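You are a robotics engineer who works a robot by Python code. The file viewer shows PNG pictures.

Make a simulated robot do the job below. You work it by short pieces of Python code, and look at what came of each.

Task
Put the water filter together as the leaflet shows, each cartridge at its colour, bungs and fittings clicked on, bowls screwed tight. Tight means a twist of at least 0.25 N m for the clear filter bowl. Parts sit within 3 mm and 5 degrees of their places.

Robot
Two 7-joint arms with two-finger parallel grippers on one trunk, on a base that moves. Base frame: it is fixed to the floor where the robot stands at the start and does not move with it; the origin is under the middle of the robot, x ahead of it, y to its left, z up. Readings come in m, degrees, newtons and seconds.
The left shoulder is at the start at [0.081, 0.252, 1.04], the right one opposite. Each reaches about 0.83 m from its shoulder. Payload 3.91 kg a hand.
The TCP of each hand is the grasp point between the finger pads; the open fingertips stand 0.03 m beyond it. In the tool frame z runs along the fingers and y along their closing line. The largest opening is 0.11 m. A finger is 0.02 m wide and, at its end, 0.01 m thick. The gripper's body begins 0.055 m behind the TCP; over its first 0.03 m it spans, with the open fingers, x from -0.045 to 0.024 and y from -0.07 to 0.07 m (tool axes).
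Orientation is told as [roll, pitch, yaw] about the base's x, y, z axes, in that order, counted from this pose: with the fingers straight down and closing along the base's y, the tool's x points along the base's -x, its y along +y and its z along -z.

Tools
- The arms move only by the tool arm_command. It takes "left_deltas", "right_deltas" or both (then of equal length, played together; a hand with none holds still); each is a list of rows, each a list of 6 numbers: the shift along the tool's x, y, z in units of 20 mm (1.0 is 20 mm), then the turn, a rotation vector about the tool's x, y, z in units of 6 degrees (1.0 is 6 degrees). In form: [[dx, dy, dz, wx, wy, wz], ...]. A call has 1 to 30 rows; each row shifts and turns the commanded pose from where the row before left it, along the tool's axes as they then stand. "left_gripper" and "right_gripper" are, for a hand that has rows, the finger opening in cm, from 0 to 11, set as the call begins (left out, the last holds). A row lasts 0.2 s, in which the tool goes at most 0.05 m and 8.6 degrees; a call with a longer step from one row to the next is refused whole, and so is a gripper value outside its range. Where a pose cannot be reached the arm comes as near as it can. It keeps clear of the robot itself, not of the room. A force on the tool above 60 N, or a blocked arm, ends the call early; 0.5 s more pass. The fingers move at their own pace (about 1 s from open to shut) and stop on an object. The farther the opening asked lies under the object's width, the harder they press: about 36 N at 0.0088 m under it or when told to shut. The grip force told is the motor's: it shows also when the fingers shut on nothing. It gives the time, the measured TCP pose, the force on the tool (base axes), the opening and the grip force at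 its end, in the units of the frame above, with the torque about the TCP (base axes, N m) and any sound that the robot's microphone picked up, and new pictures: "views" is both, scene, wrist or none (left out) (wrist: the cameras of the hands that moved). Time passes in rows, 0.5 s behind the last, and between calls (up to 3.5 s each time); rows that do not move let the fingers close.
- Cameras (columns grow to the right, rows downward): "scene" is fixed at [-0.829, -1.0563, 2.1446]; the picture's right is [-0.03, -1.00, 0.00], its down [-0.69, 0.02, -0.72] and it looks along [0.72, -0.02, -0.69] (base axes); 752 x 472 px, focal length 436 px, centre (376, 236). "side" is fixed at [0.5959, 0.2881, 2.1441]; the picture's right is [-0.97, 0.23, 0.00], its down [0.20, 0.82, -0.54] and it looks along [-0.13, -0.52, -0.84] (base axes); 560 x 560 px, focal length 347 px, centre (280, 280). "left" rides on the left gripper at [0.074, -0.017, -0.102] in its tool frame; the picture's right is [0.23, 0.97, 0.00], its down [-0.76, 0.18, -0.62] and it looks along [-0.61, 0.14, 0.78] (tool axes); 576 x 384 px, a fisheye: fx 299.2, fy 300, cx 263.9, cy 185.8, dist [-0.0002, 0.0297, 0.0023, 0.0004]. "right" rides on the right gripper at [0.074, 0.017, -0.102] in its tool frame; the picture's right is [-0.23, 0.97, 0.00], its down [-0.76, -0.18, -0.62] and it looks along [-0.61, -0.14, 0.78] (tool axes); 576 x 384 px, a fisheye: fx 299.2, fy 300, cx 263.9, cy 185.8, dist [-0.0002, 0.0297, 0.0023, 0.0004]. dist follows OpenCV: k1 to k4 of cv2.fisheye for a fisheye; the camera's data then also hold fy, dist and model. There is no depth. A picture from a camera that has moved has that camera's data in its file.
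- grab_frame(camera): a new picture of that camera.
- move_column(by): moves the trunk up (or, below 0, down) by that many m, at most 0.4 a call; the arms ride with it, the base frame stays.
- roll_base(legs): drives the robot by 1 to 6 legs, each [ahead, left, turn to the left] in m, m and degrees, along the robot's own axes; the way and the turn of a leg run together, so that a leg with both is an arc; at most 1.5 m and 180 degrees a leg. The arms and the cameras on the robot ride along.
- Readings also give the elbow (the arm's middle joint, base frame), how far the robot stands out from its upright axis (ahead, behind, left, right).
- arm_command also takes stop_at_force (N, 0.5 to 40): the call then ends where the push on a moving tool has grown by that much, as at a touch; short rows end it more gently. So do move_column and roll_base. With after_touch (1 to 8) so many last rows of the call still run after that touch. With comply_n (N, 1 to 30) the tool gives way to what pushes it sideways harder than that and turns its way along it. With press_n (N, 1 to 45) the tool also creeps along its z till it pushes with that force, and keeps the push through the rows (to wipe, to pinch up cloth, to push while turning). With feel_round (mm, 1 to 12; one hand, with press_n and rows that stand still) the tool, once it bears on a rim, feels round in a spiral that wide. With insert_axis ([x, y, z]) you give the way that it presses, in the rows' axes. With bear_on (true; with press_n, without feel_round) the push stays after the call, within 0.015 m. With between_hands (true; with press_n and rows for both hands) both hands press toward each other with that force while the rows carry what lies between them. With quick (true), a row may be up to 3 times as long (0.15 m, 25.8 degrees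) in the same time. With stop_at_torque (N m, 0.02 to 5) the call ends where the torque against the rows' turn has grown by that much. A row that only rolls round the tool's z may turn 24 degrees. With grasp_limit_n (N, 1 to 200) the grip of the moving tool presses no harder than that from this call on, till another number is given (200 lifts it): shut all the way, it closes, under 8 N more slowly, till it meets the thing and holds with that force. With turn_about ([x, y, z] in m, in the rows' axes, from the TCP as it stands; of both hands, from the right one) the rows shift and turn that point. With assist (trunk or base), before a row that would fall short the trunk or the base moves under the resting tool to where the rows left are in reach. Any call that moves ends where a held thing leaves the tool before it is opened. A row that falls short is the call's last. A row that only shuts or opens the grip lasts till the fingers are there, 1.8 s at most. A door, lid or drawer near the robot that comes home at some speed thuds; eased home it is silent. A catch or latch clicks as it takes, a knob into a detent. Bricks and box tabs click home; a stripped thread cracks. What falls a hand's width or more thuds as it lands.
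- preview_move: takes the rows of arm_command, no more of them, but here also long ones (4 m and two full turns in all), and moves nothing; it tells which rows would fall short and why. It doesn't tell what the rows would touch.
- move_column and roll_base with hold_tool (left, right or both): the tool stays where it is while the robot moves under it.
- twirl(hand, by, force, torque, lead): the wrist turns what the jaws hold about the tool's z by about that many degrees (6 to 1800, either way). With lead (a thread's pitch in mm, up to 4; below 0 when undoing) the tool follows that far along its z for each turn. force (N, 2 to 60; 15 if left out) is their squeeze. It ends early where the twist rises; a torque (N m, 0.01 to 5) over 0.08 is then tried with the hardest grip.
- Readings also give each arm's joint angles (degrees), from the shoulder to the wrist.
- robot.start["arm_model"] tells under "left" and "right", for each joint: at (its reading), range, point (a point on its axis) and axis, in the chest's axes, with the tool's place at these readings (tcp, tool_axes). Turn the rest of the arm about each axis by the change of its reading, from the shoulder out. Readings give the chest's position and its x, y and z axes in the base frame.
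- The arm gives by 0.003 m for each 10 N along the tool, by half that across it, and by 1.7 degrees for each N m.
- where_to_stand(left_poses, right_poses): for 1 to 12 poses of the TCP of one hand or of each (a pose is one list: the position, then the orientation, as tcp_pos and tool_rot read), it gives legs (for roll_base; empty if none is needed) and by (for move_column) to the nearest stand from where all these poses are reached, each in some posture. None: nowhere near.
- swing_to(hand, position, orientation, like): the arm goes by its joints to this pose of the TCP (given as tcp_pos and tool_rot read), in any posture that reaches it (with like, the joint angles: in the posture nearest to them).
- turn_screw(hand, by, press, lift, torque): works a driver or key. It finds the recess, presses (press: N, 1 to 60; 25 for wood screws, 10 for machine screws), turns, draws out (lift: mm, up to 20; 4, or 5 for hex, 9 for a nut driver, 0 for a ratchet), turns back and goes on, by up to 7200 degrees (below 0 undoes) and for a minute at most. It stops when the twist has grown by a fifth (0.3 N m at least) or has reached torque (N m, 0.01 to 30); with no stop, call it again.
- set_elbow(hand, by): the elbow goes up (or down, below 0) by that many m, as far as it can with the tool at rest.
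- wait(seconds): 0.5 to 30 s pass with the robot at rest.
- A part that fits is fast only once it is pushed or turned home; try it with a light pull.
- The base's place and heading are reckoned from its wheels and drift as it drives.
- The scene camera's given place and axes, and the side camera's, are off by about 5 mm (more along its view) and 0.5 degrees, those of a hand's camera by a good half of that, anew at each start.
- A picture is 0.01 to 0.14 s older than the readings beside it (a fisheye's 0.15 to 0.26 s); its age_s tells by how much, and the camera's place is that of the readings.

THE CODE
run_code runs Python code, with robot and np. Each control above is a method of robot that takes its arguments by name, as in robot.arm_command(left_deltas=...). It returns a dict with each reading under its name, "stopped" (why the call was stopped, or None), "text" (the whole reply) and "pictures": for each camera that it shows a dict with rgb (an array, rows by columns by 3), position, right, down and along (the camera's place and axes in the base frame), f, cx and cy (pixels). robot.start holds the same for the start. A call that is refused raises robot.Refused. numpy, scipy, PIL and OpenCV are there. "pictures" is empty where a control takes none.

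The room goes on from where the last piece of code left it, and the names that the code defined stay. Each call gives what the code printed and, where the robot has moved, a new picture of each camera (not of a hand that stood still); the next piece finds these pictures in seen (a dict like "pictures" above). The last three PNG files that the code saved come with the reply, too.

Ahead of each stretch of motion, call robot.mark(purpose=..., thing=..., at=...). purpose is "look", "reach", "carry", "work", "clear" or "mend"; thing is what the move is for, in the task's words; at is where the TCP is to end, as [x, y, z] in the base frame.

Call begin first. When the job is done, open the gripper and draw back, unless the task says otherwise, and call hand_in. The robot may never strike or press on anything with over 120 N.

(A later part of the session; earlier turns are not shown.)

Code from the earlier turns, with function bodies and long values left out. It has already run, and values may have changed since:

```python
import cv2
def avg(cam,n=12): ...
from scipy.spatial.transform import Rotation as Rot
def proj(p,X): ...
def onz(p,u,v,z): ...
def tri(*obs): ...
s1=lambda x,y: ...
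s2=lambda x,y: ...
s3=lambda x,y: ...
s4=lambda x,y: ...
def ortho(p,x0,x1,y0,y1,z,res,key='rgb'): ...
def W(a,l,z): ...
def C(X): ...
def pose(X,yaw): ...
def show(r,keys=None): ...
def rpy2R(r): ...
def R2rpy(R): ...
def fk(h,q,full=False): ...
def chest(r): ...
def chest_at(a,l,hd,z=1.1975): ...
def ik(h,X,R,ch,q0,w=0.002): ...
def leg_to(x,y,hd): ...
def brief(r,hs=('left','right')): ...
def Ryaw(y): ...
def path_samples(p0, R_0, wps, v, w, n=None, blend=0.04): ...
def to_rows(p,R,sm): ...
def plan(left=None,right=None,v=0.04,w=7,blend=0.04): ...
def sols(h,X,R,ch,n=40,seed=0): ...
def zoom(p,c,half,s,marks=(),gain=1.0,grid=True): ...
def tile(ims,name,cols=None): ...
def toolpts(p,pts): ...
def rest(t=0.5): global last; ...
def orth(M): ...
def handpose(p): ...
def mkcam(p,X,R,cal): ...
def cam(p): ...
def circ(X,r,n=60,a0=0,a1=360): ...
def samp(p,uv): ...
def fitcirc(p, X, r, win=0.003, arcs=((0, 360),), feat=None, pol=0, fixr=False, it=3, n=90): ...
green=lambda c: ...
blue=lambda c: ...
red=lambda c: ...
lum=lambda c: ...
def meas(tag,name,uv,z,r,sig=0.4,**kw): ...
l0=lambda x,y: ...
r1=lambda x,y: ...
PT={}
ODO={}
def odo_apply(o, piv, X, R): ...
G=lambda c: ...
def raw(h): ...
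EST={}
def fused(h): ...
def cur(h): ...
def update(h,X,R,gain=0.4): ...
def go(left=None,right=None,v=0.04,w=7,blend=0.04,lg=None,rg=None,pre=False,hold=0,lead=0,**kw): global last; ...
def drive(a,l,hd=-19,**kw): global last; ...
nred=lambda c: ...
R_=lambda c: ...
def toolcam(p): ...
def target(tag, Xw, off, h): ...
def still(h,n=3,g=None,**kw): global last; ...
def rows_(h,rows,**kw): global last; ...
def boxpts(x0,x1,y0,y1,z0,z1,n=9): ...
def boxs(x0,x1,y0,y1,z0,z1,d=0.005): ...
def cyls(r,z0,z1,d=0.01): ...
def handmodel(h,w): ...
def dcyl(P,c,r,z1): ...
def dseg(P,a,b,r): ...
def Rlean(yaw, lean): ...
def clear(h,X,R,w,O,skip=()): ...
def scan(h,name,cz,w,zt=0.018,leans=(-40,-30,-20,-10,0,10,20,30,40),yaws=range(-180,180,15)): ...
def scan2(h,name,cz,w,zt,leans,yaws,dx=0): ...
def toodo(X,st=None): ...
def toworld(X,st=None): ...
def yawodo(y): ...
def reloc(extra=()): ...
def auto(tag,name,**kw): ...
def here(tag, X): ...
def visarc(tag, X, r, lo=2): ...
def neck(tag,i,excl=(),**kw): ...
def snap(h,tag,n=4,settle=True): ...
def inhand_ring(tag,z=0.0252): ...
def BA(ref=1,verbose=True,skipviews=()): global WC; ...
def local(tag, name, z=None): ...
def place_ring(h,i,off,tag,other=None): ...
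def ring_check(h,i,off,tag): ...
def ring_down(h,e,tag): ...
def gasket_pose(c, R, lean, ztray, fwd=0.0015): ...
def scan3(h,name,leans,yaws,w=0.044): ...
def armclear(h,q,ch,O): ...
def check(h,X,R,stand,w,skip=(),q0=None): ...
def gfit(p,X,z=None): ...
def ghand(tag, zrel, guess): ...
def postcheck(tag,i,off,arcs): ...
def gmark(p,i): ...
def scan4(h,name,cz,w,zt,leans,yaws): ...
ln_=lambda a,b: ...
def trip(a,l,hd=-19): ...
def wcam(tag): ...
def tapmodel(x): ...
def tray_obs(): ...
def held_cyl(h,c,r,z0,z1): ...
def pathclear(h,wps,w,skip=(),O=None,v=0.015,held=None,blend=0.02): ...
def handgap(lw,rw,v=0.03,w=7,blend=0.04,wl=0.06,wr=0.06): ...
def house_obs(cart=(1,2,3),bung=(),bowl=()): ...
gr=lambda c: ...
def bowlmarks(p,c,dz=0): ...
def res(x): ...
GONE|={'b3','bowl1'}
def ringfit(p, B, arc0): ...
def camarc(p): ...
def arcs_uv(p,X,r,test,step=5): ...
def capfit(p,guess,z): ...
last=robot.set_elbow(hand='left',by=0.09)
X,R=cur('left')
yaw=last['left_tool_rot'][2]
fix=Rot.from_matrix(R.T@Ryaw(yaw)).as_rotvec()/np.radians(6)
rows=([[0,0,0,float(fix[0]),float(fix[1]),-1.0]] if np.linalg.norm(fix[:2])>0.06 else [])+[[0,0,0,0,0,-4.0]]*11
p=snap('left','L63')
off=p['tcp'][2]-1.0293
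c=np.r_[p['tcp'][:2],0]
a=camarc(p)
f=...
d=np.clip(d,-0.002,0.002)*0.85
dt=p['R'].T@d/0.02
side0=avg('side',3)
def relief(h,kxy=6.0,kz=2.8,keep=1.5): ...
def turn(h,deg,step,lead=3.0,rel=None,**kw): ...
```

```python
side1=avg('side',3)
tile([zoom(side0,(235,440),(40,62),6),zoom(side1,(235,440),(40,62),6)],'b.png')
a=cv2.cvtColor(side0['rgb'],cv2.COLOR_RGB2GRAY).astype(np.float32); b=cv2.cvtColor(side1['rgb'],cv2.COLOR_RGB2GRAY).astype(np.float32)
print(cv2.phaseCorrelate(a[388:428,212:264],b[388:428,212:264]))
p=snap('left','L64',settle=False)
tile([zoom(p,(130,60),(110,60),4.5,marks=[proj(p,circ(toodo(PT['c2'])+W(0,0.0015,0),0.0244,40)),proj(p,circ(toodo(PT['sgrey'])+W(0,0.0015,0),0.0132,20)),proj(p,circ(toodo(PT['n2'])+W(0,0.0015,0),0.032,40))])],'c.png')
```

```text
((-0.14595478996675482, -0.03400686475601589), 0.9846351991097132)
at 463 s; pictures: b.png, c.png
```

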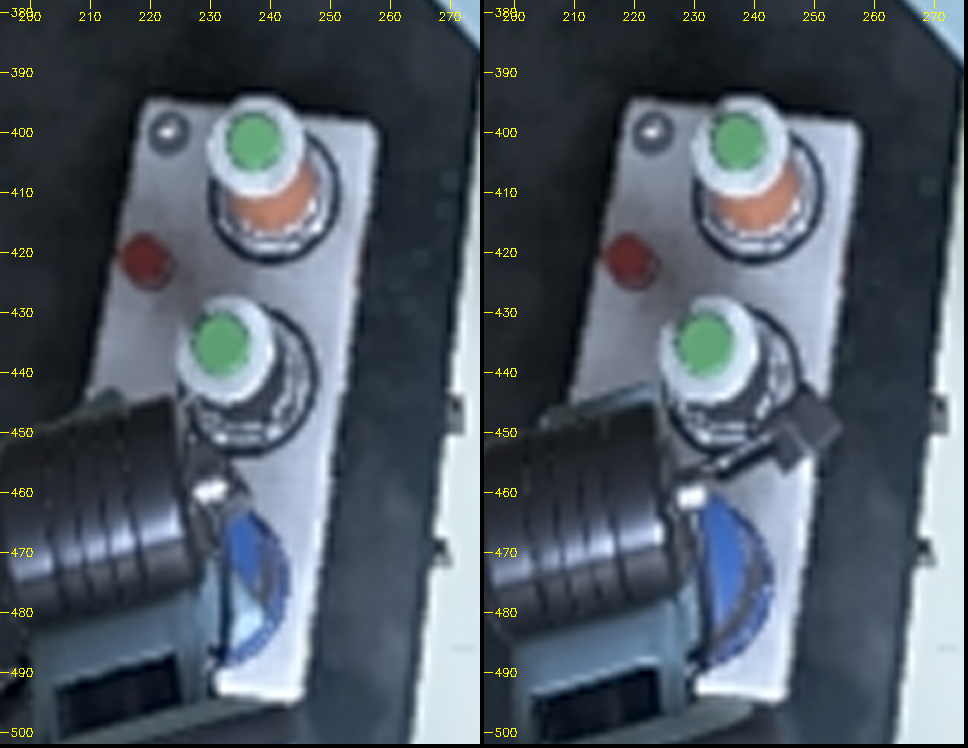

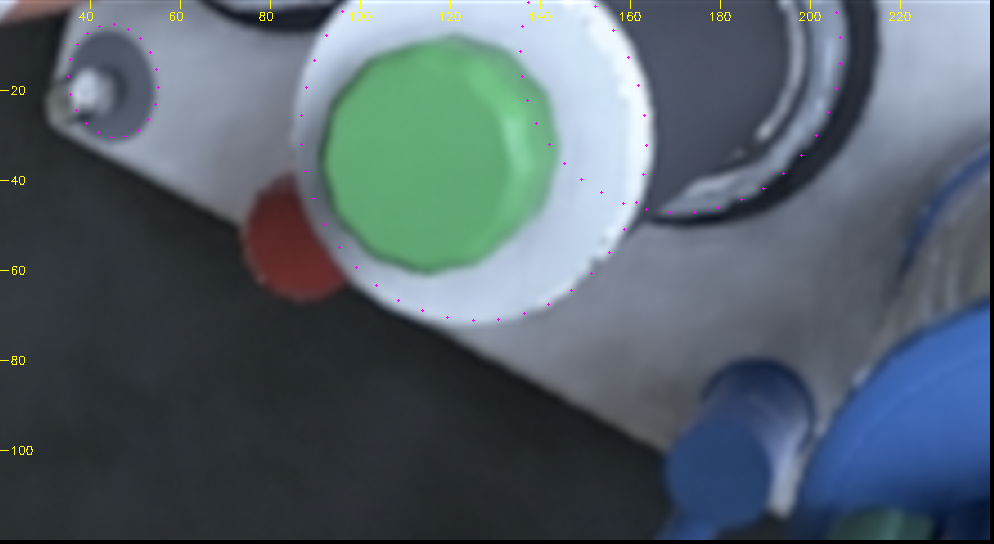

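```python
def nudge(h,deg):
    y0=last[h+'_tool_rot'][2]
    r=rows_(h,[[0,0,0,0,0,deg/2/6]]*2+[[0]*6]*2); print('  turned',round(y0-r[h+'_tool_rot'][2],2),'Tz',r[h+'_torque'][2]); return r
r=nudge('left',1.6)
```

```text
t 463.6 stopped: None base [0.2946, 0.0476, -16.6] chest z 1.2018
  left C [0.6075 0.4062 1.0655] rot [-0.1, 0.0, 3.8] F [-0.9, 0.2, 0.5] T [-0.01, -0.02, 0.46] w 0.0386 gf 36.2 q [118.5, 61.5, -86.0, 132.2, -79.6, 95.5, -88.3]
  * left_mean force [-0.13, -0.5, -0.24]
  * right_mean force [-0.06, 0.34, -0.06]
  * left joints allow a turn about the tool's z of [80.0, -260.0]
  * stops so far 2
  turned 0.1 Tz 0.46
at 464 s; pictures: scene, side
```

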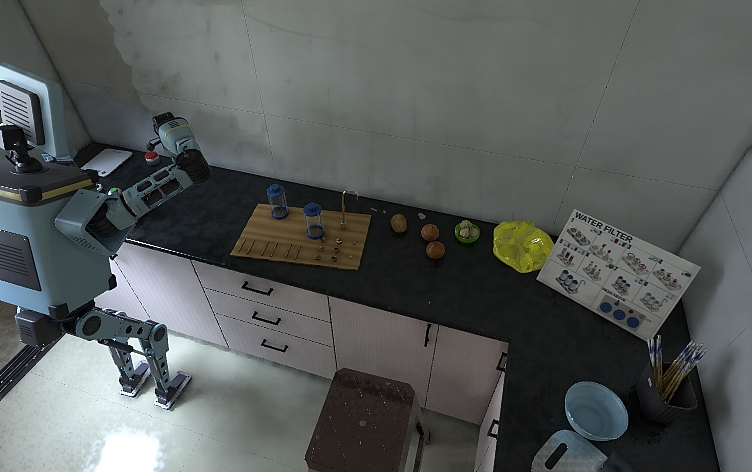

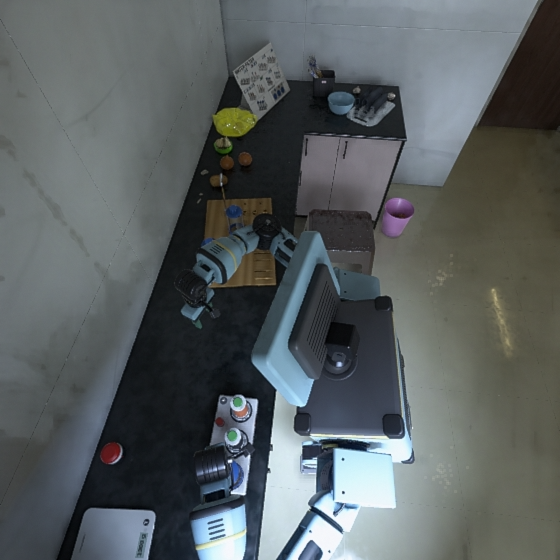

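```python
X,R=cur('left'); Xr,Rr=cur('right')
b0=C(toworld(np.r_[last['robot x, y, heading'][:2],0])); st=np.array([0.27,-0.425,0]); sh=b0-st
PT['bowl2']=PT['bowl2']; print(C(PT['bowl2']),C(PT['bowl3']))
for yw in(100,130,160):
    lw=[(X+[0,0,0.06],R),(toodo(W(*(C(PT['bowl2'])*[1,1,0]+sh+[-0.004,0,1.11]))),Ryaw(yw))]
    print(yw,min(handgap(lw,[(Xr+[0,0,1e-4],Rr)],v=0.035,w=8,wl=0.056,wr=0.056,blend=0.025)),pathclear('left',lw,0.056,O=house_obs(bung=(2,3),bowl=(1,)),skip=('w1',)),end=' ')
    r=go(left=lw,v=0.035,w=8,blend=0.025,pre=True)
    check('left',np.r_[PT['bowl2'][:2],1.029],Ryaw(yw),(0.27,-0.425,-19),0.056,skip=('bowl2',))
```

```text
[ 0.8384 -0.4218  1.0126] [ 0.7722 -0.6196  1.0126]
100 0.081 ((0.0366, 'c1'), None) 16 rows: every row is in reach
left (0.27, -0.425, -19) q [117.   4. -95.  63. -82.  88.  -3.] err 0.0000 0.0 margin 27 hand (0.068, 'bowl2') arm (0.137, 'bowl2')
130 0.088 ((0.0366, 'c1'), None) 19 rows: every row is in reach
left (0.27, -0.425, -19) q [116.   5. -93.  63. -84.  90.  27.] err 0.0000 0.0 margin 25 hand (0.068, 'bowl2') arm (0.137, 'bowl2')
160 0.082 ((0.0366, 'c1'), None) 23 rows: every row is in reach
left (0.27, -0.425, -19) q [117.   5. -95.  63. -83.  89.  57.] err 0.0000 0.0 margin 26 hand (0.068, 'bowl2') arm (0.137, 'bowl2')
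at 464 s; pictures: scene, side
```

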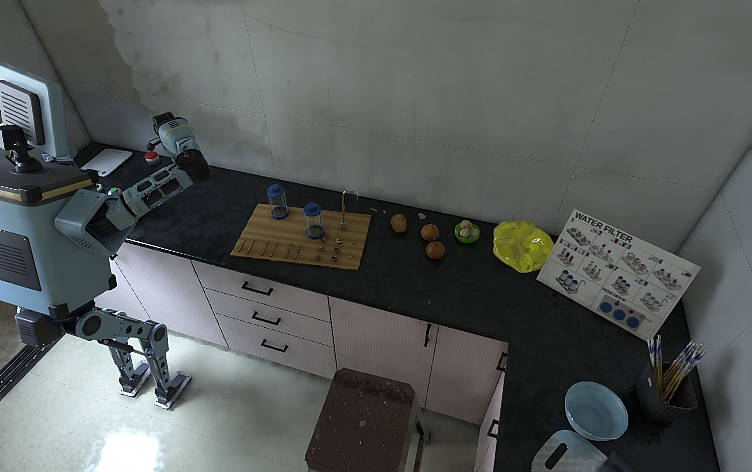

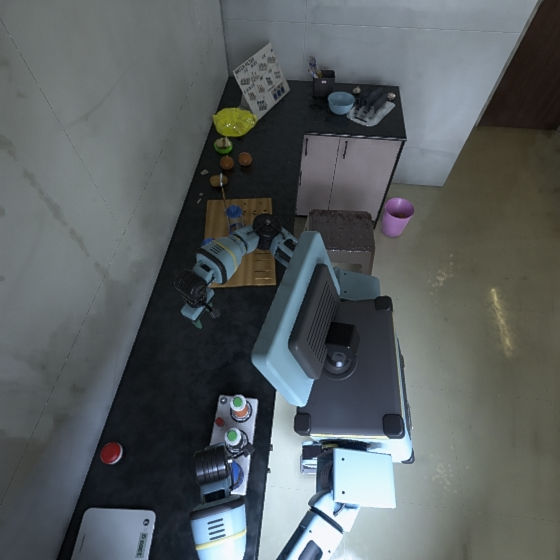

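```python
lw=[(X+[0,0,0.06],R),(toodo(W(*(C(PT['bowl2'])*[1,1,0]+sh+[-0.004,0,1.11]))),Ryaw(110))]
robot.mark(purpose='clear',thing='clear filter bowl',at=[float(x) for x in lw[-1][0]])
r=go(left=lw,v=0.035,w=8,blend=0.025,lg=5.6,lead=3)
robot.mark(purpose='reach',thing='clear filter bowls',at=[float(x) for x in toodo(np.r_[PT['bowl2'][:2],1.029])])
trip(0.27,-0.425)
q=snap('right','R72'); p=snap('left','L65')
tile([zoom(q,(262,110),(110,110),3.5,marks=[proj(q,circ(toodo(np.r_[PT['bowl3'][:2],0.9885]),0.0372,40))],gain=1.3),zoom(p,(262,110),(110,110),3.5,marks=[proj(p,circ(toodo(np.r_[PT['bowl2'][:2],0.9885]),0.0372,40))],gain=1.3)],'b.png')
```

```text
t 468.3 stopped: None base [0.2946, 0.0476, -16.6] chest z 1.2014
  left C [0.8222 0.1612 1.1087] rot [-0.2, -0.3, 109.5] F [-0.1, -0.2, -0.4] T [0.03, 0.01, 0.01] w 0.0554 gf 0.1 q [124.8, 2.4, -95.0, 59.7, -75.6, 93.9, 3.1]
  * left joints allow a turn about the tool's z of [170.0, -170.0]
  * stops so far 2
  err left [-5.  -3.6 -0.6] mm [ 0.33 -0.12 -0.57]
leg [ 0.001 -0.58  -0.3  ]
t 474.0 stopped: None base [0.1261, -0.4984, -16.8] chest z 1.2004
  left C [ 0.8443 -0.41    1.1104] rot [-0.1, -0.2, 109.2] F [0.6, 0.1, 0.1] T [-0.01, -0.04, -0.03] w 0.0554 gf 0.0 q [124.8, 2.6, -94.9, 59.9, -75.7, 93.8, 3.1]
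  right C [ 0.791  -0.6079  1.1003] rot [0.0, 0.0, -39.0] F [0.1, -0.3, 0.1] T [-0.04, 0.05, 0.0] w 0.0562 gf 0.1 q [125.0, 39.9, -93.4, 97.5, -78.2, 94.3, -99.8]
  * stops so far 2
predicted ODO [-0.0108  0.0183 -0.0367]
at 475 s; pictures: scene, right, left, side, b.png
```

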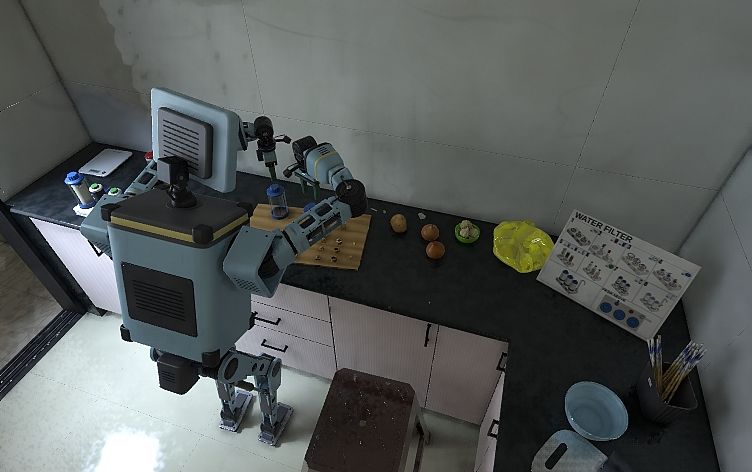

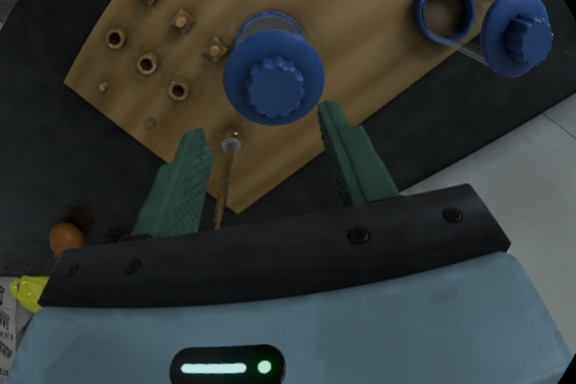

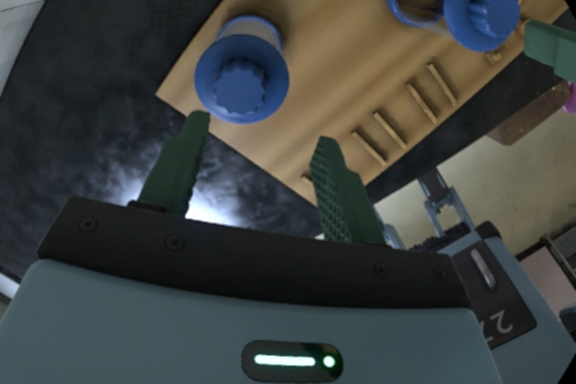

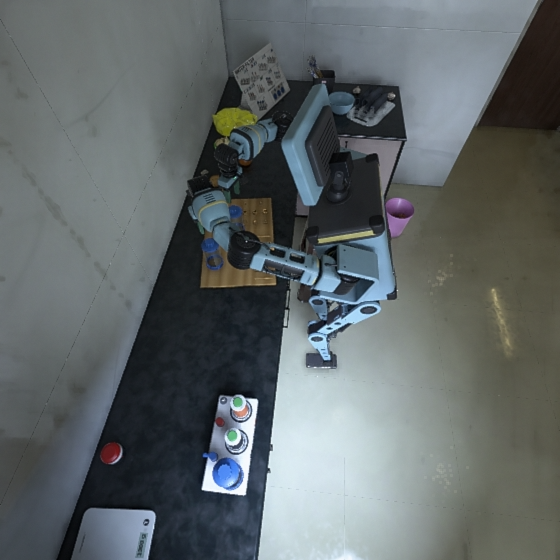

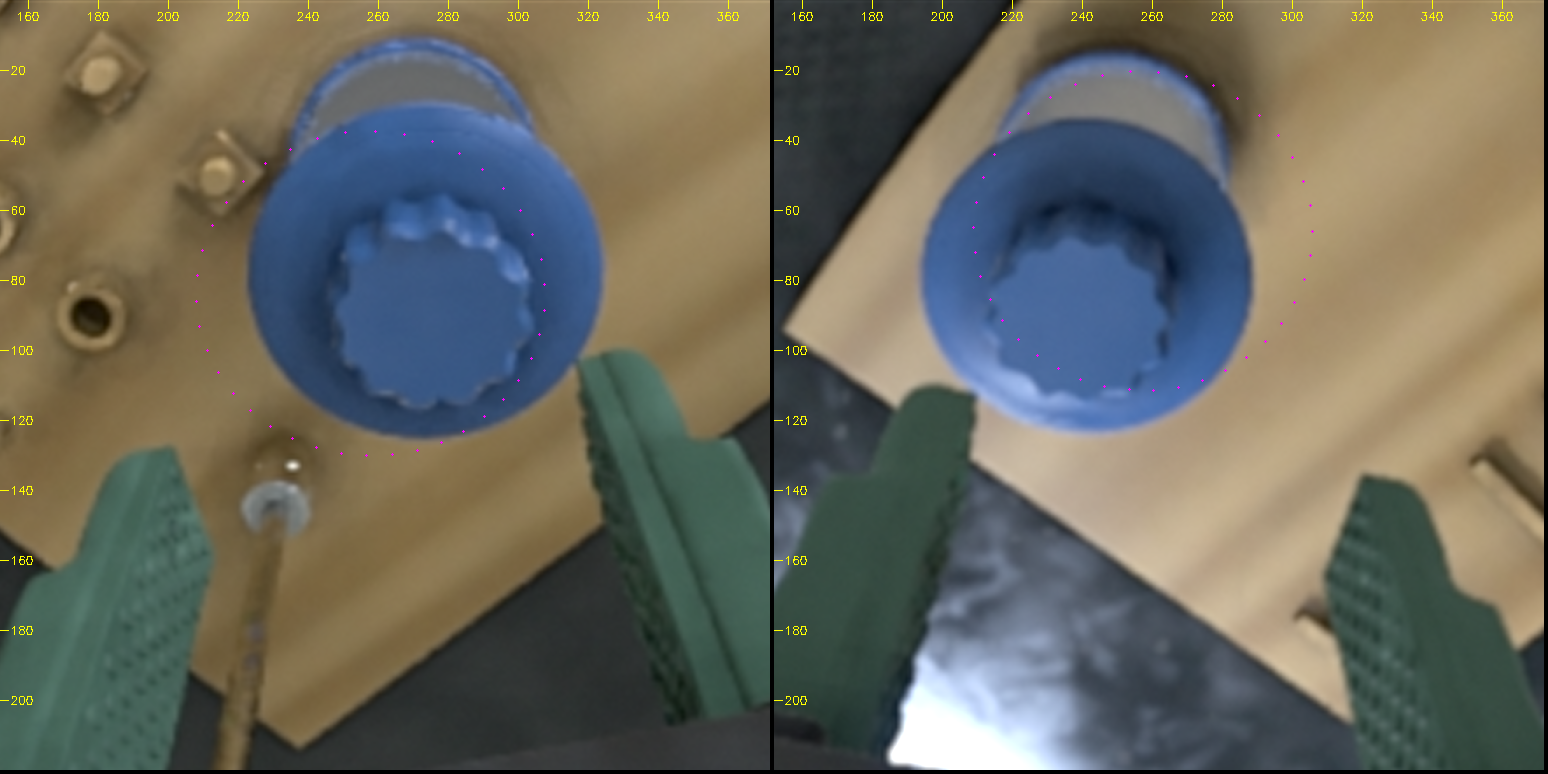

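```python
q=cam('R72'); p=cam('L65')
reloc([('R72','x2',213.5,50),('R72','x1',180.3,21.5),('L65','bowl2',239,90)])
bl_=lambda c:(c[...,2]-c[...,0])
f3=fitcirc(q,onz(q,273.5,77,0.9895),0.0372,win=0.003,feat=bl_,pol=-1); f2=fitcirc(p,onz(p,241.5,78.5,0.9895),0.0372,win=0.003,feat=bl_,pol=-1)
print(C(f3['X']),f3['r'],f3['med'],C(f2['X']),f2['r'],f2['med'])
X,R=cur('left'); Xr,Rr=cur('right')
K2=X+R@(p['R'].T@(f2['X']-p['tcp'])); K3=Xr+Rr@(q['R'].T@(f3['X']-q['tcp']))
RW=Ryaw(109.5); RB=Ryaw(-39)
lw=[(np.r_[K2[:2],1.07],RW),(np.r_[K2[:2],1.029],RW)]; rw=[(np.r_[K3[:2],1.07],RB),(np.r_[K3[:2],1.029],RB)]
print(min(handgap(lw,rw,v=0.015,wl=0.056,wr=0.056)),pathclear('right',rw,0.056,skip=('bowl3',)))
r=go(left=lw,right=rw,v=0.015,blend=0.02,pre=True)
if 'every row' in r['text']:
    r=go(left=lw,right=rw,v=0.015,blend=0.02)
    q=snap('right','R73'); p=snap('left','L66')
    def bm(p,dz=0): return [proj(p,circ(np.r_[p['tcp'][:2],z+dz],r_,n)) for z,r_,n in((1.015,0.018,24),(0.9885,0.0372,50),(0.859,0.0376,50))]
    tile([zoom(q,(262,105),(90,95),4,marks=bm(q),gain=1.3),zoom(p,(262,105),(90,95),4,marks=bm(p),gain=1.3)],'b.png')
```

```text
ODO 18 [-0.0207  0.0507 -0.1437] res [('R72', 'x2', [-1.4, -1.8]), ('R72', 'x1', [-4.4, 0.8]), ('L65', 'bowl2', [-38.9, -0.1])]
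[ 0.7975 -0.6019  0.9895] 0.037626142604687614 0.13369246332050472 [ 0.854  -0.398   0.9895] 0.037331825173914174 0.16651219613855392
0.083 ((0.068, 'bowl3'), None)
8 rows: every row is in reach
t 477.0 stopped: None base [0.1261, -0.4986, -16.8] chest z 1.2001
  left C [ 0.855  -0.3978  1.0296] rot [-0.1, 0.0, 109.5] F [0.1, 0.8, 0.1] T [0.0, 0.01, 0.02] w 0.0554 gf 0.0 q [117.8, 4.6, -98.2, 62.0, -80.1, 86.8, 2.8]
  right C [ 0.7972 -0.6017  1.0297] rot [0.1, -0.1, -39.0] F [0.1, 0.0, 0.0] T [0.01, 0.03, -0.01] w 0.0562 gf 0.2 q [118.0, 39.3, -95.9, 98.5, -84.4, 87.9, -98.8]
  * left joints allow a turn about the tool's z of [170.0, -170.0]
  * right joints allow a turn about the tool's z of [270.0, -70.0]
  * stops so far 2
  err left [1.1 0.6 0.8] mm [-0.   -0.07 -0.01]
  err right [-0.3  0.2  0.7] mm [ 0.04 -0.07 -0.02]
at 477 s; pictures: scene, right, left, side, b.png
```

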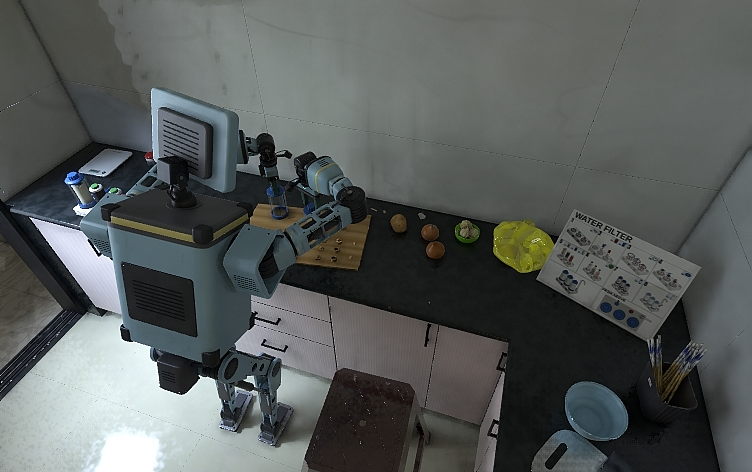

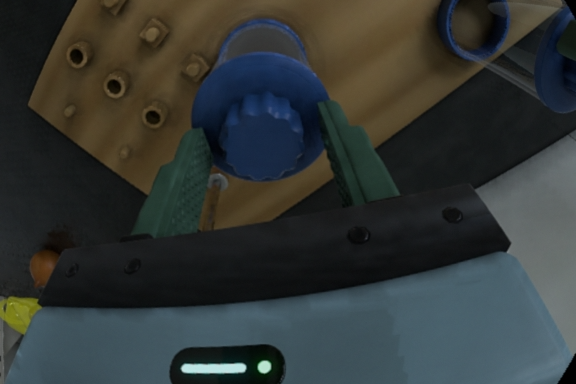

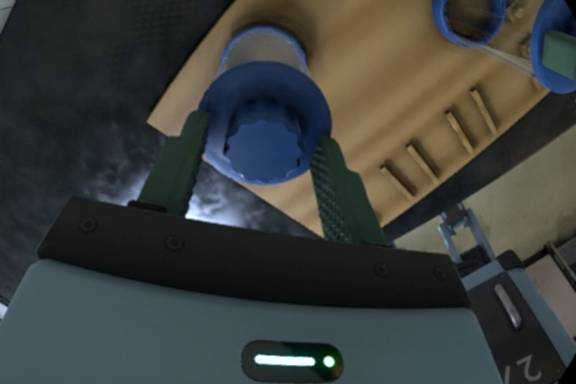

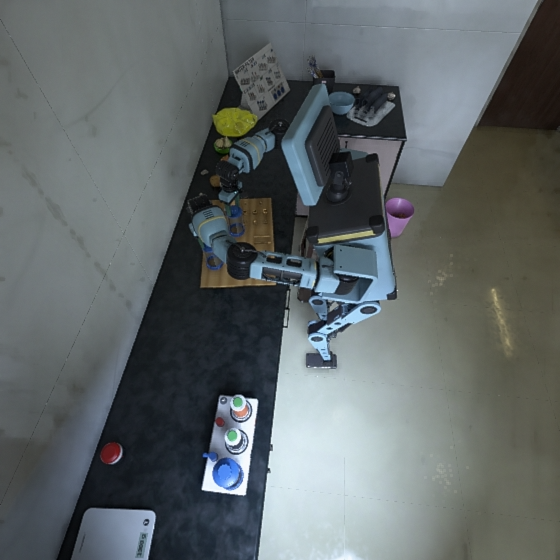

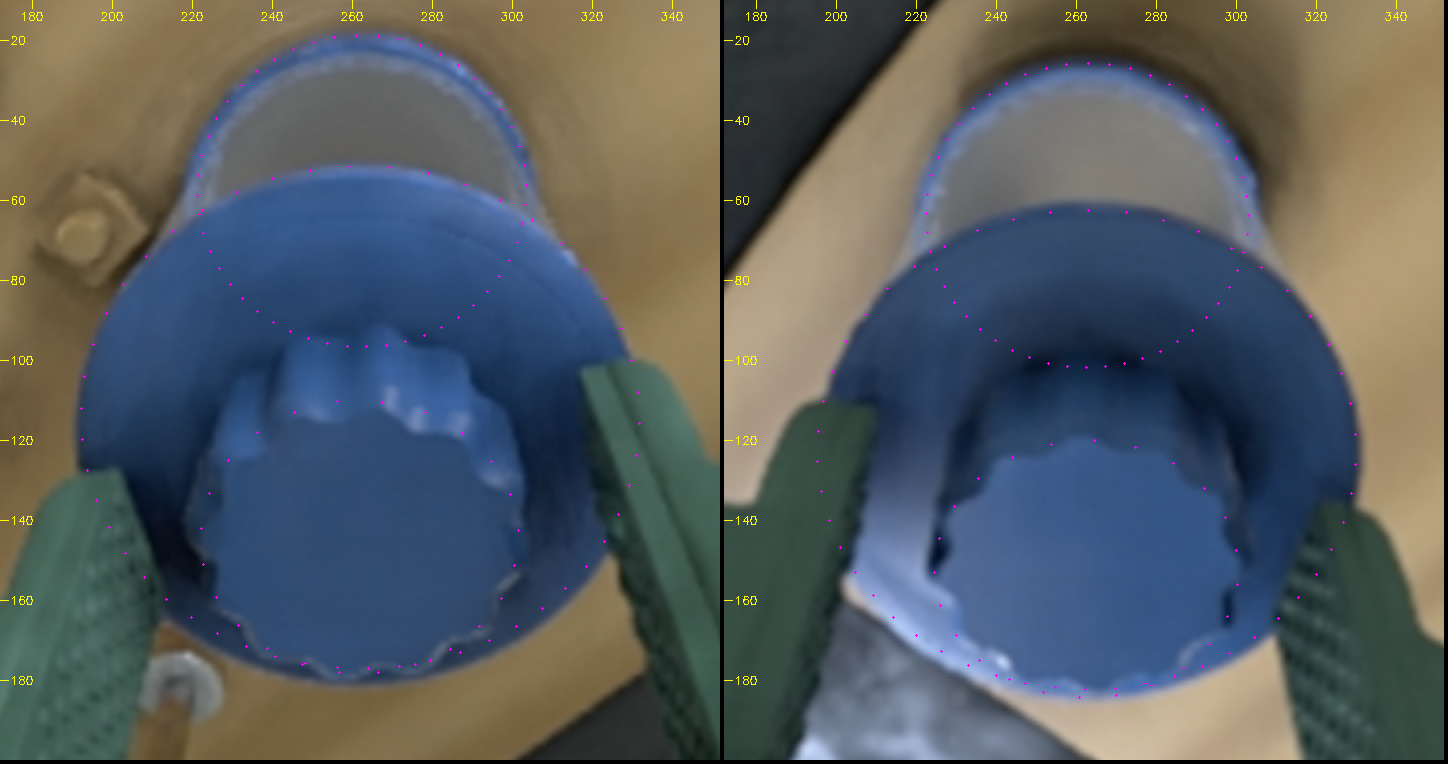

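```python
for i in(1,2,3): PT['h%d'%i]=np.r_[PT['b%d'%i][:2],0.872]
ODO[18]=np.array([-0.0108,0.0183,-0.0367])
q72=cam('R72'); p65=cam('L65')
reloc([('R72','h3',178,90.3),('R72','h2',147,64),('R72','h1',116,38),('R72','x2',180.3,21.5),('L65','bowl2',*proj(p65,np.r_[f2['X'][:2],PT['bowl2'][2]]))])
print(C(toworld(np.r_[last['robot x, y, heading'][:2],0])), C(toworld(f3['X'])),C(toworld(f2['X'])))
last=robot.arm_command(left_deltas=[[0]*6],right_deltas=[[0]*6],left_gripper=0,right_gripper=0); brief(last)
q=snap('right','R74'); p=snap('left','L67')
BOWLl=p['R'].T@(np.r_[p['tcp'][:2],0.859]-p['tcp']); BOWLr=q['R'].T@(np.r_[q['tcp'][:2],0.859]-q['tcp']); print(BOWLl,BOWLr)
tile([zoom(q,(262,105),(90,95),4,marks=bm(q),gain=1.3),zoom(p,(262,105),(90,95),4,marks=bm(p),gain=1.3)],'b.png')
GONE|={'bowl2','bowl3'}
```

```text
ODO 18 [-0.014   0.0101 -0.049 ] res [('R72', 'h3', [1.4, -0.4]), ('R72', 'h2', [-0.1, -0.6]), ('R72', 'h1', [-0.5, -0.2]), ('R72', 'x2', [0.6, 0.1]), ('L65', 'bowl2', [0.8, -0.7])]
[ 0.265  -0.4253  0.    ] [ 0.7719 -0.6219  0.9895] [ 0.8384 -0.421   0.9895]
t 478.4 stopped: None base [0.126, -0.4986, -16.8] chest z 1.2001
  left C [ 0.8549 -0.3978  1.0299] rot [-0.1, 0.0, 109.5] F [-0.3, 0.5, -0.3] T [-0.02, -0.03, -0.02] w 0.0389 gf 35.9 q [117.8, 4.6, -98.1, 62.1, -80.2, 86.8, 2.8]
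  right C [ 0.7971 -0.6017  1.0298] rot [0.1, 0.0, -39.0] F [0.3, 0.0, 0.5] T [-0.03, 0.01, -0.01] w 0.0387 gf 35.9 q [118.0, 39.3, -95.9, 98.5, -84.4, 87.9, -98.8]
  * left_mean force [-0.62, -0.24, -0.04]
  * right_mean force [-0.05, -0.31, -0.24]
  * left joints allow a turn about the tool's z of [170.0, -170.0]
  * right joints allow a turn about the tool's z of [270.0, -70.0]
  * stops so far 2
[-0.0001  0.0003  0.1711] [-0.0001 -0.0002  0.1708]
at 479 s; pictures: scene, right, left, side, b.png
```

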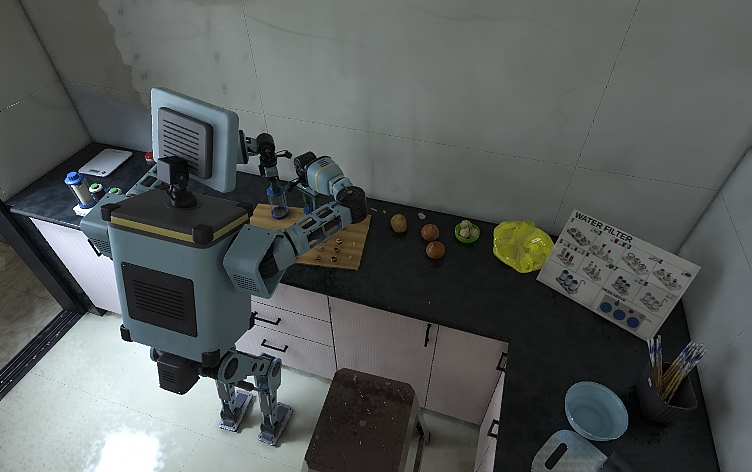

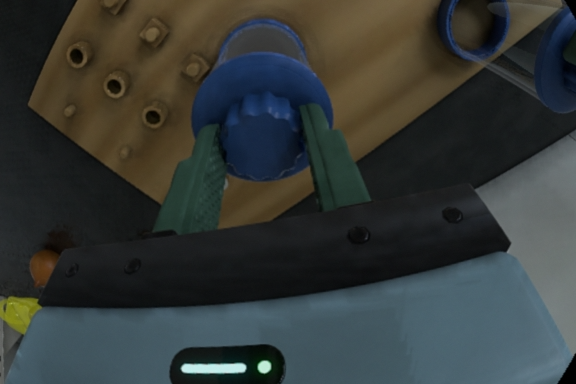

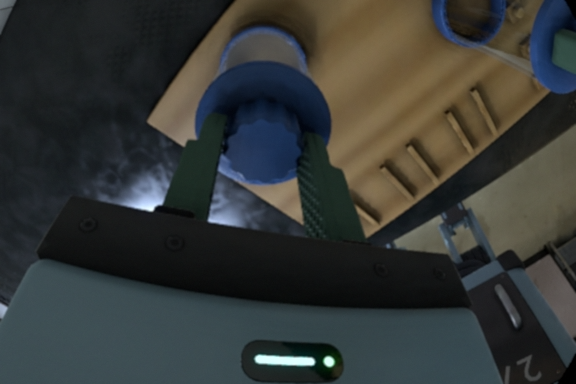

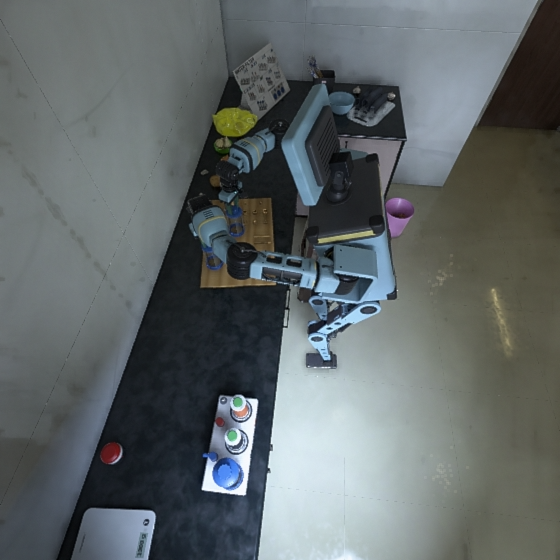

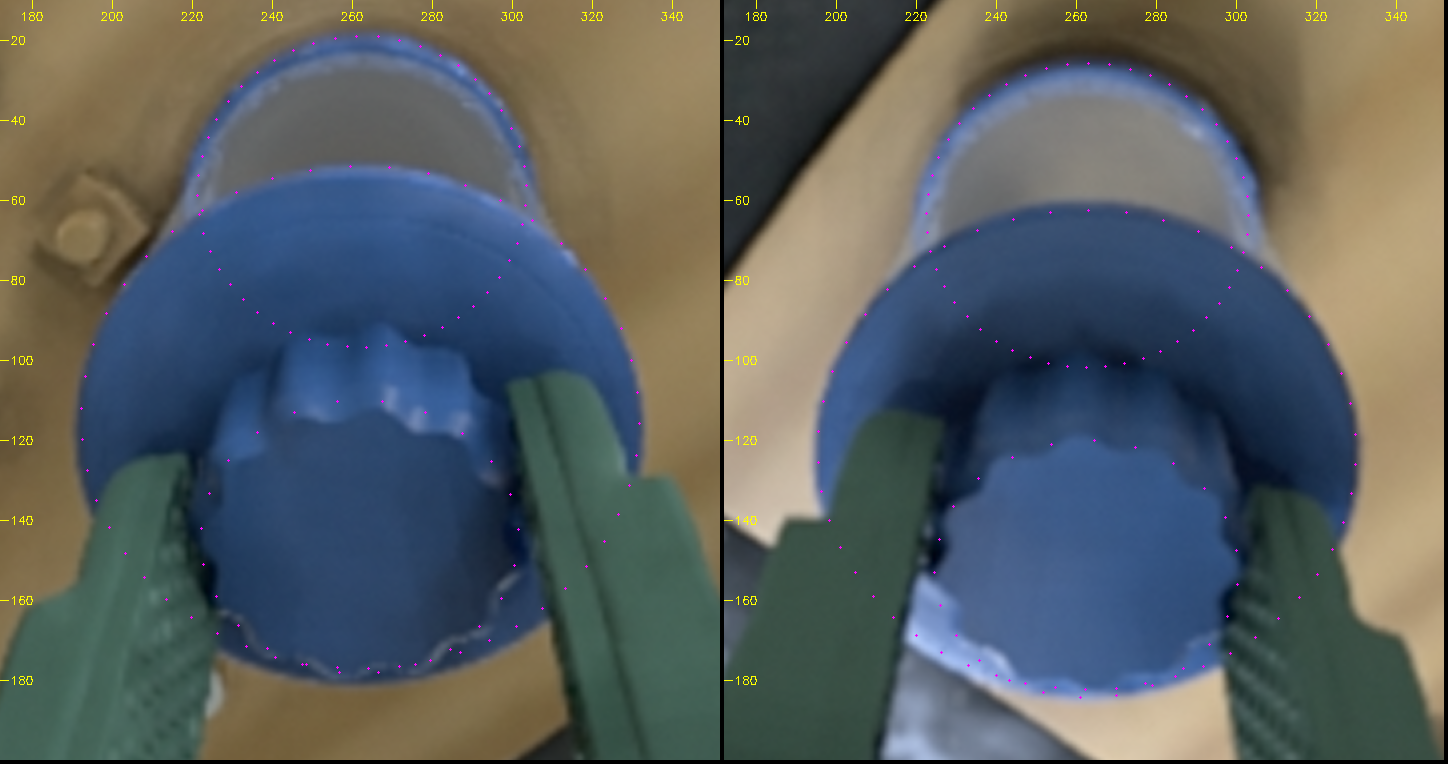

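```python
X,R=cur('left'); Xr,Rr=cur('right')
b0=C(toworld(np.r_[last['robot x, y, heading'][:2],0])); st=np.array([0.27,0.122,0]); sh=b0-st
lw=[(X+[0,0,0.05],R),(toodo(W(*(sh+[0.625,0.275,1.204]))),Ryaw(215))]
rw=[(Xr+[0,0,0.05],Rr),(toodo(W(*(sh+[0.64,0.03,1.204]))),Ryaw(35))]
hb=cyls(0.038,0.03,0.172,0.01)
print(min(handgap(lw,rw,v=0.035,w=7.5,wl=0.04,wr=0.04,blend=0.025)),pathclear('right',rw,0.04,blend=0.025,held=hb))
r=go(left=lw,right=rw,v=0.035,w=7.5,blend=0.025,pre=True)
```

```text
0.091 ((0.0677, 'tap'), (0.072, 'tap'))
17 rows: every row is in reach
at 479 s; pictures: scene, side
```

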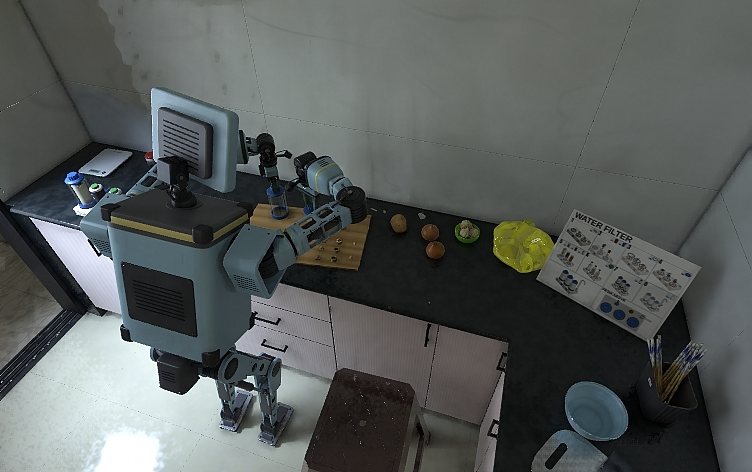

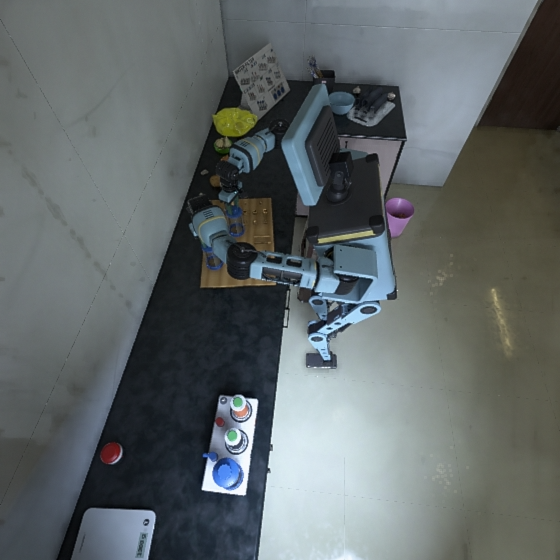

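```python
robot.mark(purpose='carry',thing='clear filter bowls',at=[float(x) for x in toodo(np.r_[PT['n2'][:2],1.078])])
r=go(left=lw,right=rw,v=0.033,w=7.5,blend=0.025)
if not r['stopped'] and min(r['left_grip_width'],r['right_grip_width'])>0.035 and min(r['left_tcp_pos'][2],r['right_tcp_pos'][2])>1.198:
    trip(0.27,0.122)
    q=snap('right','R75'); p=snap('left','L68')
    mk=lambda p:[proj(p,circ(toodo(PT['n%d'%i]),0.032,40)) for i in(2,3)]+[proj(p,circ(toodo(PT['sgrey']),0.0132,16))]+[proj(p,circ(toodo(np.r_[PT['n1'][:2],1.025]),0.0372,40))]
    tile([zoom(p,(288,110),(190,110),3,marks=mk(p))],'b.png')
```

```text
t 483.0 stopped: None base [0.1261, -0.4986, -16.8] chest z 1.1978
  left C [ 0.6295 -0.2604  1.2029] rot [-0.1, 0.1, -144.9] F [0.1, 1.2, -2.6] T [-0.02, 0.02, 0.0] w 0.0389 gf 35.7 q [151.1, 41.0, -97.7, 118.8, -54.6, 92.5, 128.1]
  right C [ 0.6573 -0.504   1.2037] rot [-0.1, -0.1, 35.0] F [-0.2, -0.1, -1.9] T [-0.04, -0.02, 0.02] w 0.0387 gf 35.8 q [132.3, 28.2, -77.3, 110.8, -63.6, 103.5, -143.6]
  * left joints allow a turn about the tool's z of [310.0, -50.0]
  * right joints allow a turn about the tool's z of [340.0, -30.0]
  * stops so far 2
  err left [ 0.4 -0.1 -0.3] mm [ 0.1  -0.05  0.06]
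  err right [ 0.5 -0.1 -0. ] mm [-0.   -0.09 -0.  ]
leg [0.002 0.547 0.608]
t 488.4 stopped: None base [0.2826, 0.017, -15.9] chest z 1.1978
  left C [0.6078 0.2828 1.203 ] rot [0.0, 0.1, -144.4] F [-0.8, -0.7, -2.7] T [0.02, 0.01, -0.02] w 0.0389 gf 35.8 q [151.0, 41.0, -97.7, 118.8, -54.6, 92.5, 128.0]
  right C [0.6352 0.0385 1.2042] rot [0.0, -0.1, 35.6] F [-0.6, -0.8, -1.8] T [0.0, 0.02, -0.01] w 0.0387 gf 36.2 q [132.3, 28.2, -77.3, 110.8, -63.6, 103.5, -143.6]
  * stops so far 2
predicted ODO [ 0.0111  0.0019 -0.049 ]
at 489 s; pictures: scene, right, left, side, b.png
```

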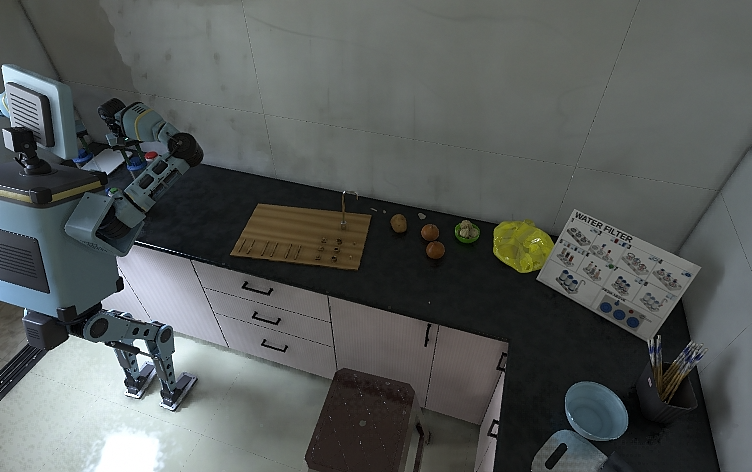

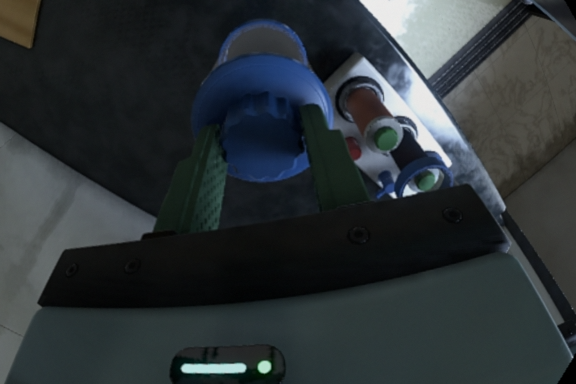

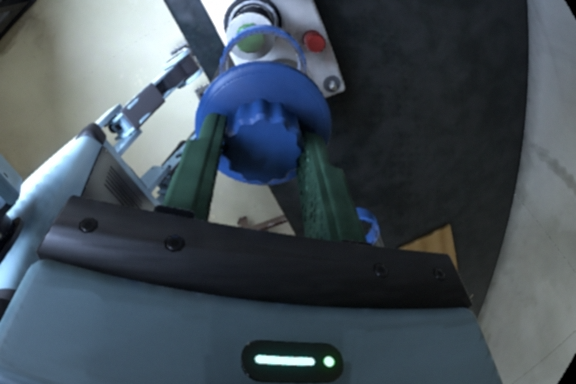

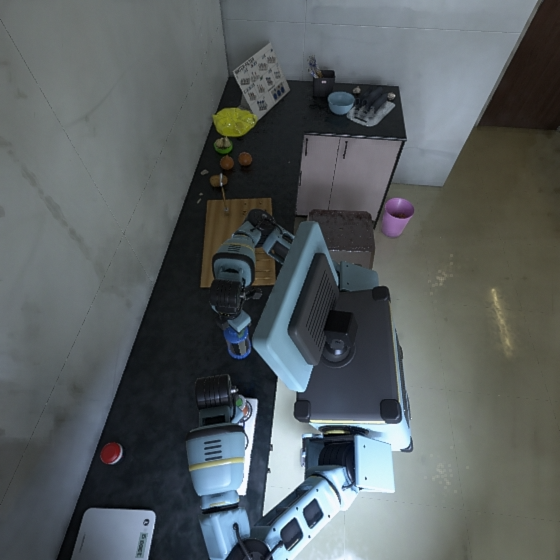

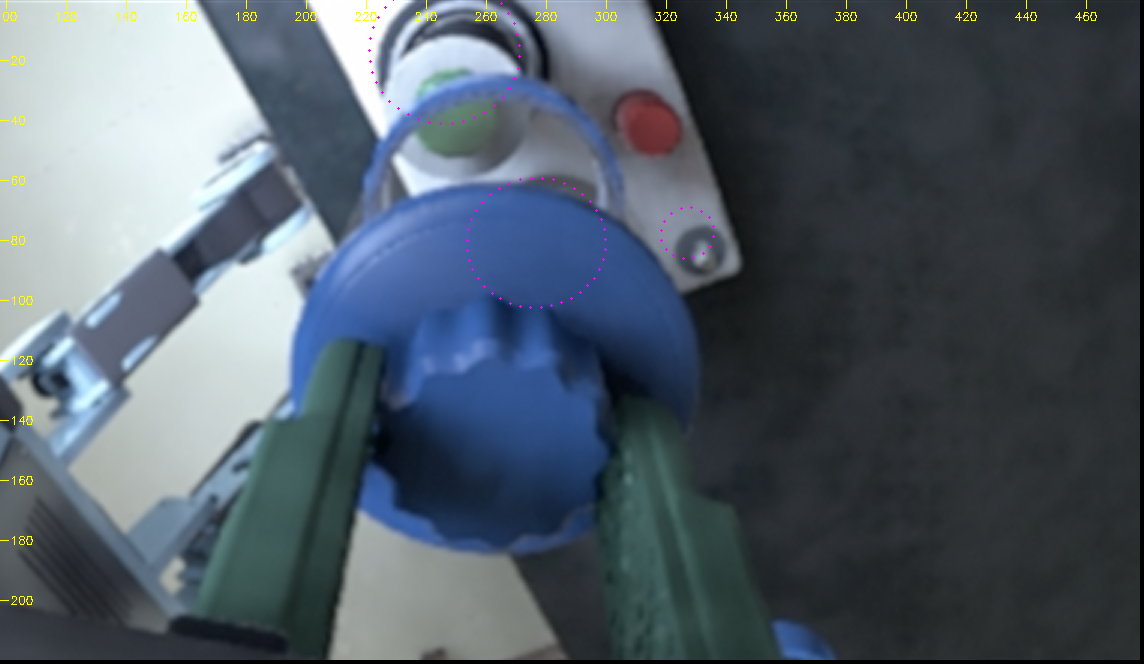

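```python
reloc([('L68','sgrey',331.3,83.5),('L68','c2',250.5,35.5)])
p=cam('L68'); im=auto('L68','sgrey')
N2=toodo(PT['n2']); c2=toodo(PT['c2'])
fo=fitcirc(p,N2,0.032,win=0.003,feat=lum,pol=-1,arcs=arcs_uv(p,N2,0.032,lambda u,v:2<v<22),fixr=True)
fi=fitcirc(p,N2,0.0283,win=0.003,feat=lum,pol=1,arcs=arcs_uv(p,N2,0.0283,lambda u,v:2<v<16),fixr=True)
fc=fitcirc(p,c2,0.0244,win=0.003,feat=lum,pol=-1,arcs=arcs_uv(p,c2,0.0244,lambda u,v:(v<20 and 238<u<266) or (v>52)),fixr=True)
print([(C(f['X']-x)*1000).round(1) for f,x in((fo,N2),(fi,N2),(fc,c2))])
B=p['tcp']+p['R']@BOWLl
for t in('L67','L68'):
    pp=cam(t); Bp=pp['tcp']+pp['R']@BOWLl; fs,fn=ringfit(pp,Bp,camarc(pp)); print(t,(pp['R'].T@(fs['X']-Bp)*1000).round(1),round(fs['med'],2),(pp['R'].T@(fn['X']-Bp)*1000).round(1),round(fn['med'],2))
tile([zoom(p,(262,45),(60,45),8,marks=[fo['pts'],fi['pts'],fc['pts'],fn['pts'],fs['pts']]),zoom(cam('L67'),(262,45),(60,45),8,marks=[proj(cam('L67'),circ(cam('L67')['tcp']+cam('L67')['R']@BOWLl,0.0376))])],'b.png')
```

```text
ODO 19 [ 0.0106  0.012  -0.0449] res [('L68', 'sgrey', [0.7, -0.1]), ('L68', 'c2', [-0.5, 0.1])]
L68 sgrey C [0.6754 0.1863 0.8916] r 0.0128 med 0.24 n 90
[array([-0.2, -0.3,  0. ]), array([-0.6, -1.2,  0. ]), array([-0.1, -0.4,  0. ])]
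L67 [  4.3  -0.2 -17. ] 0.32 [ 1.4 -0.5  0. ] 0.17
L68 [  3.9  -1.7 -17. ] 0.63 [0.4 1.7 0. ] 0.36
at 489 s; pictures: b.png
```

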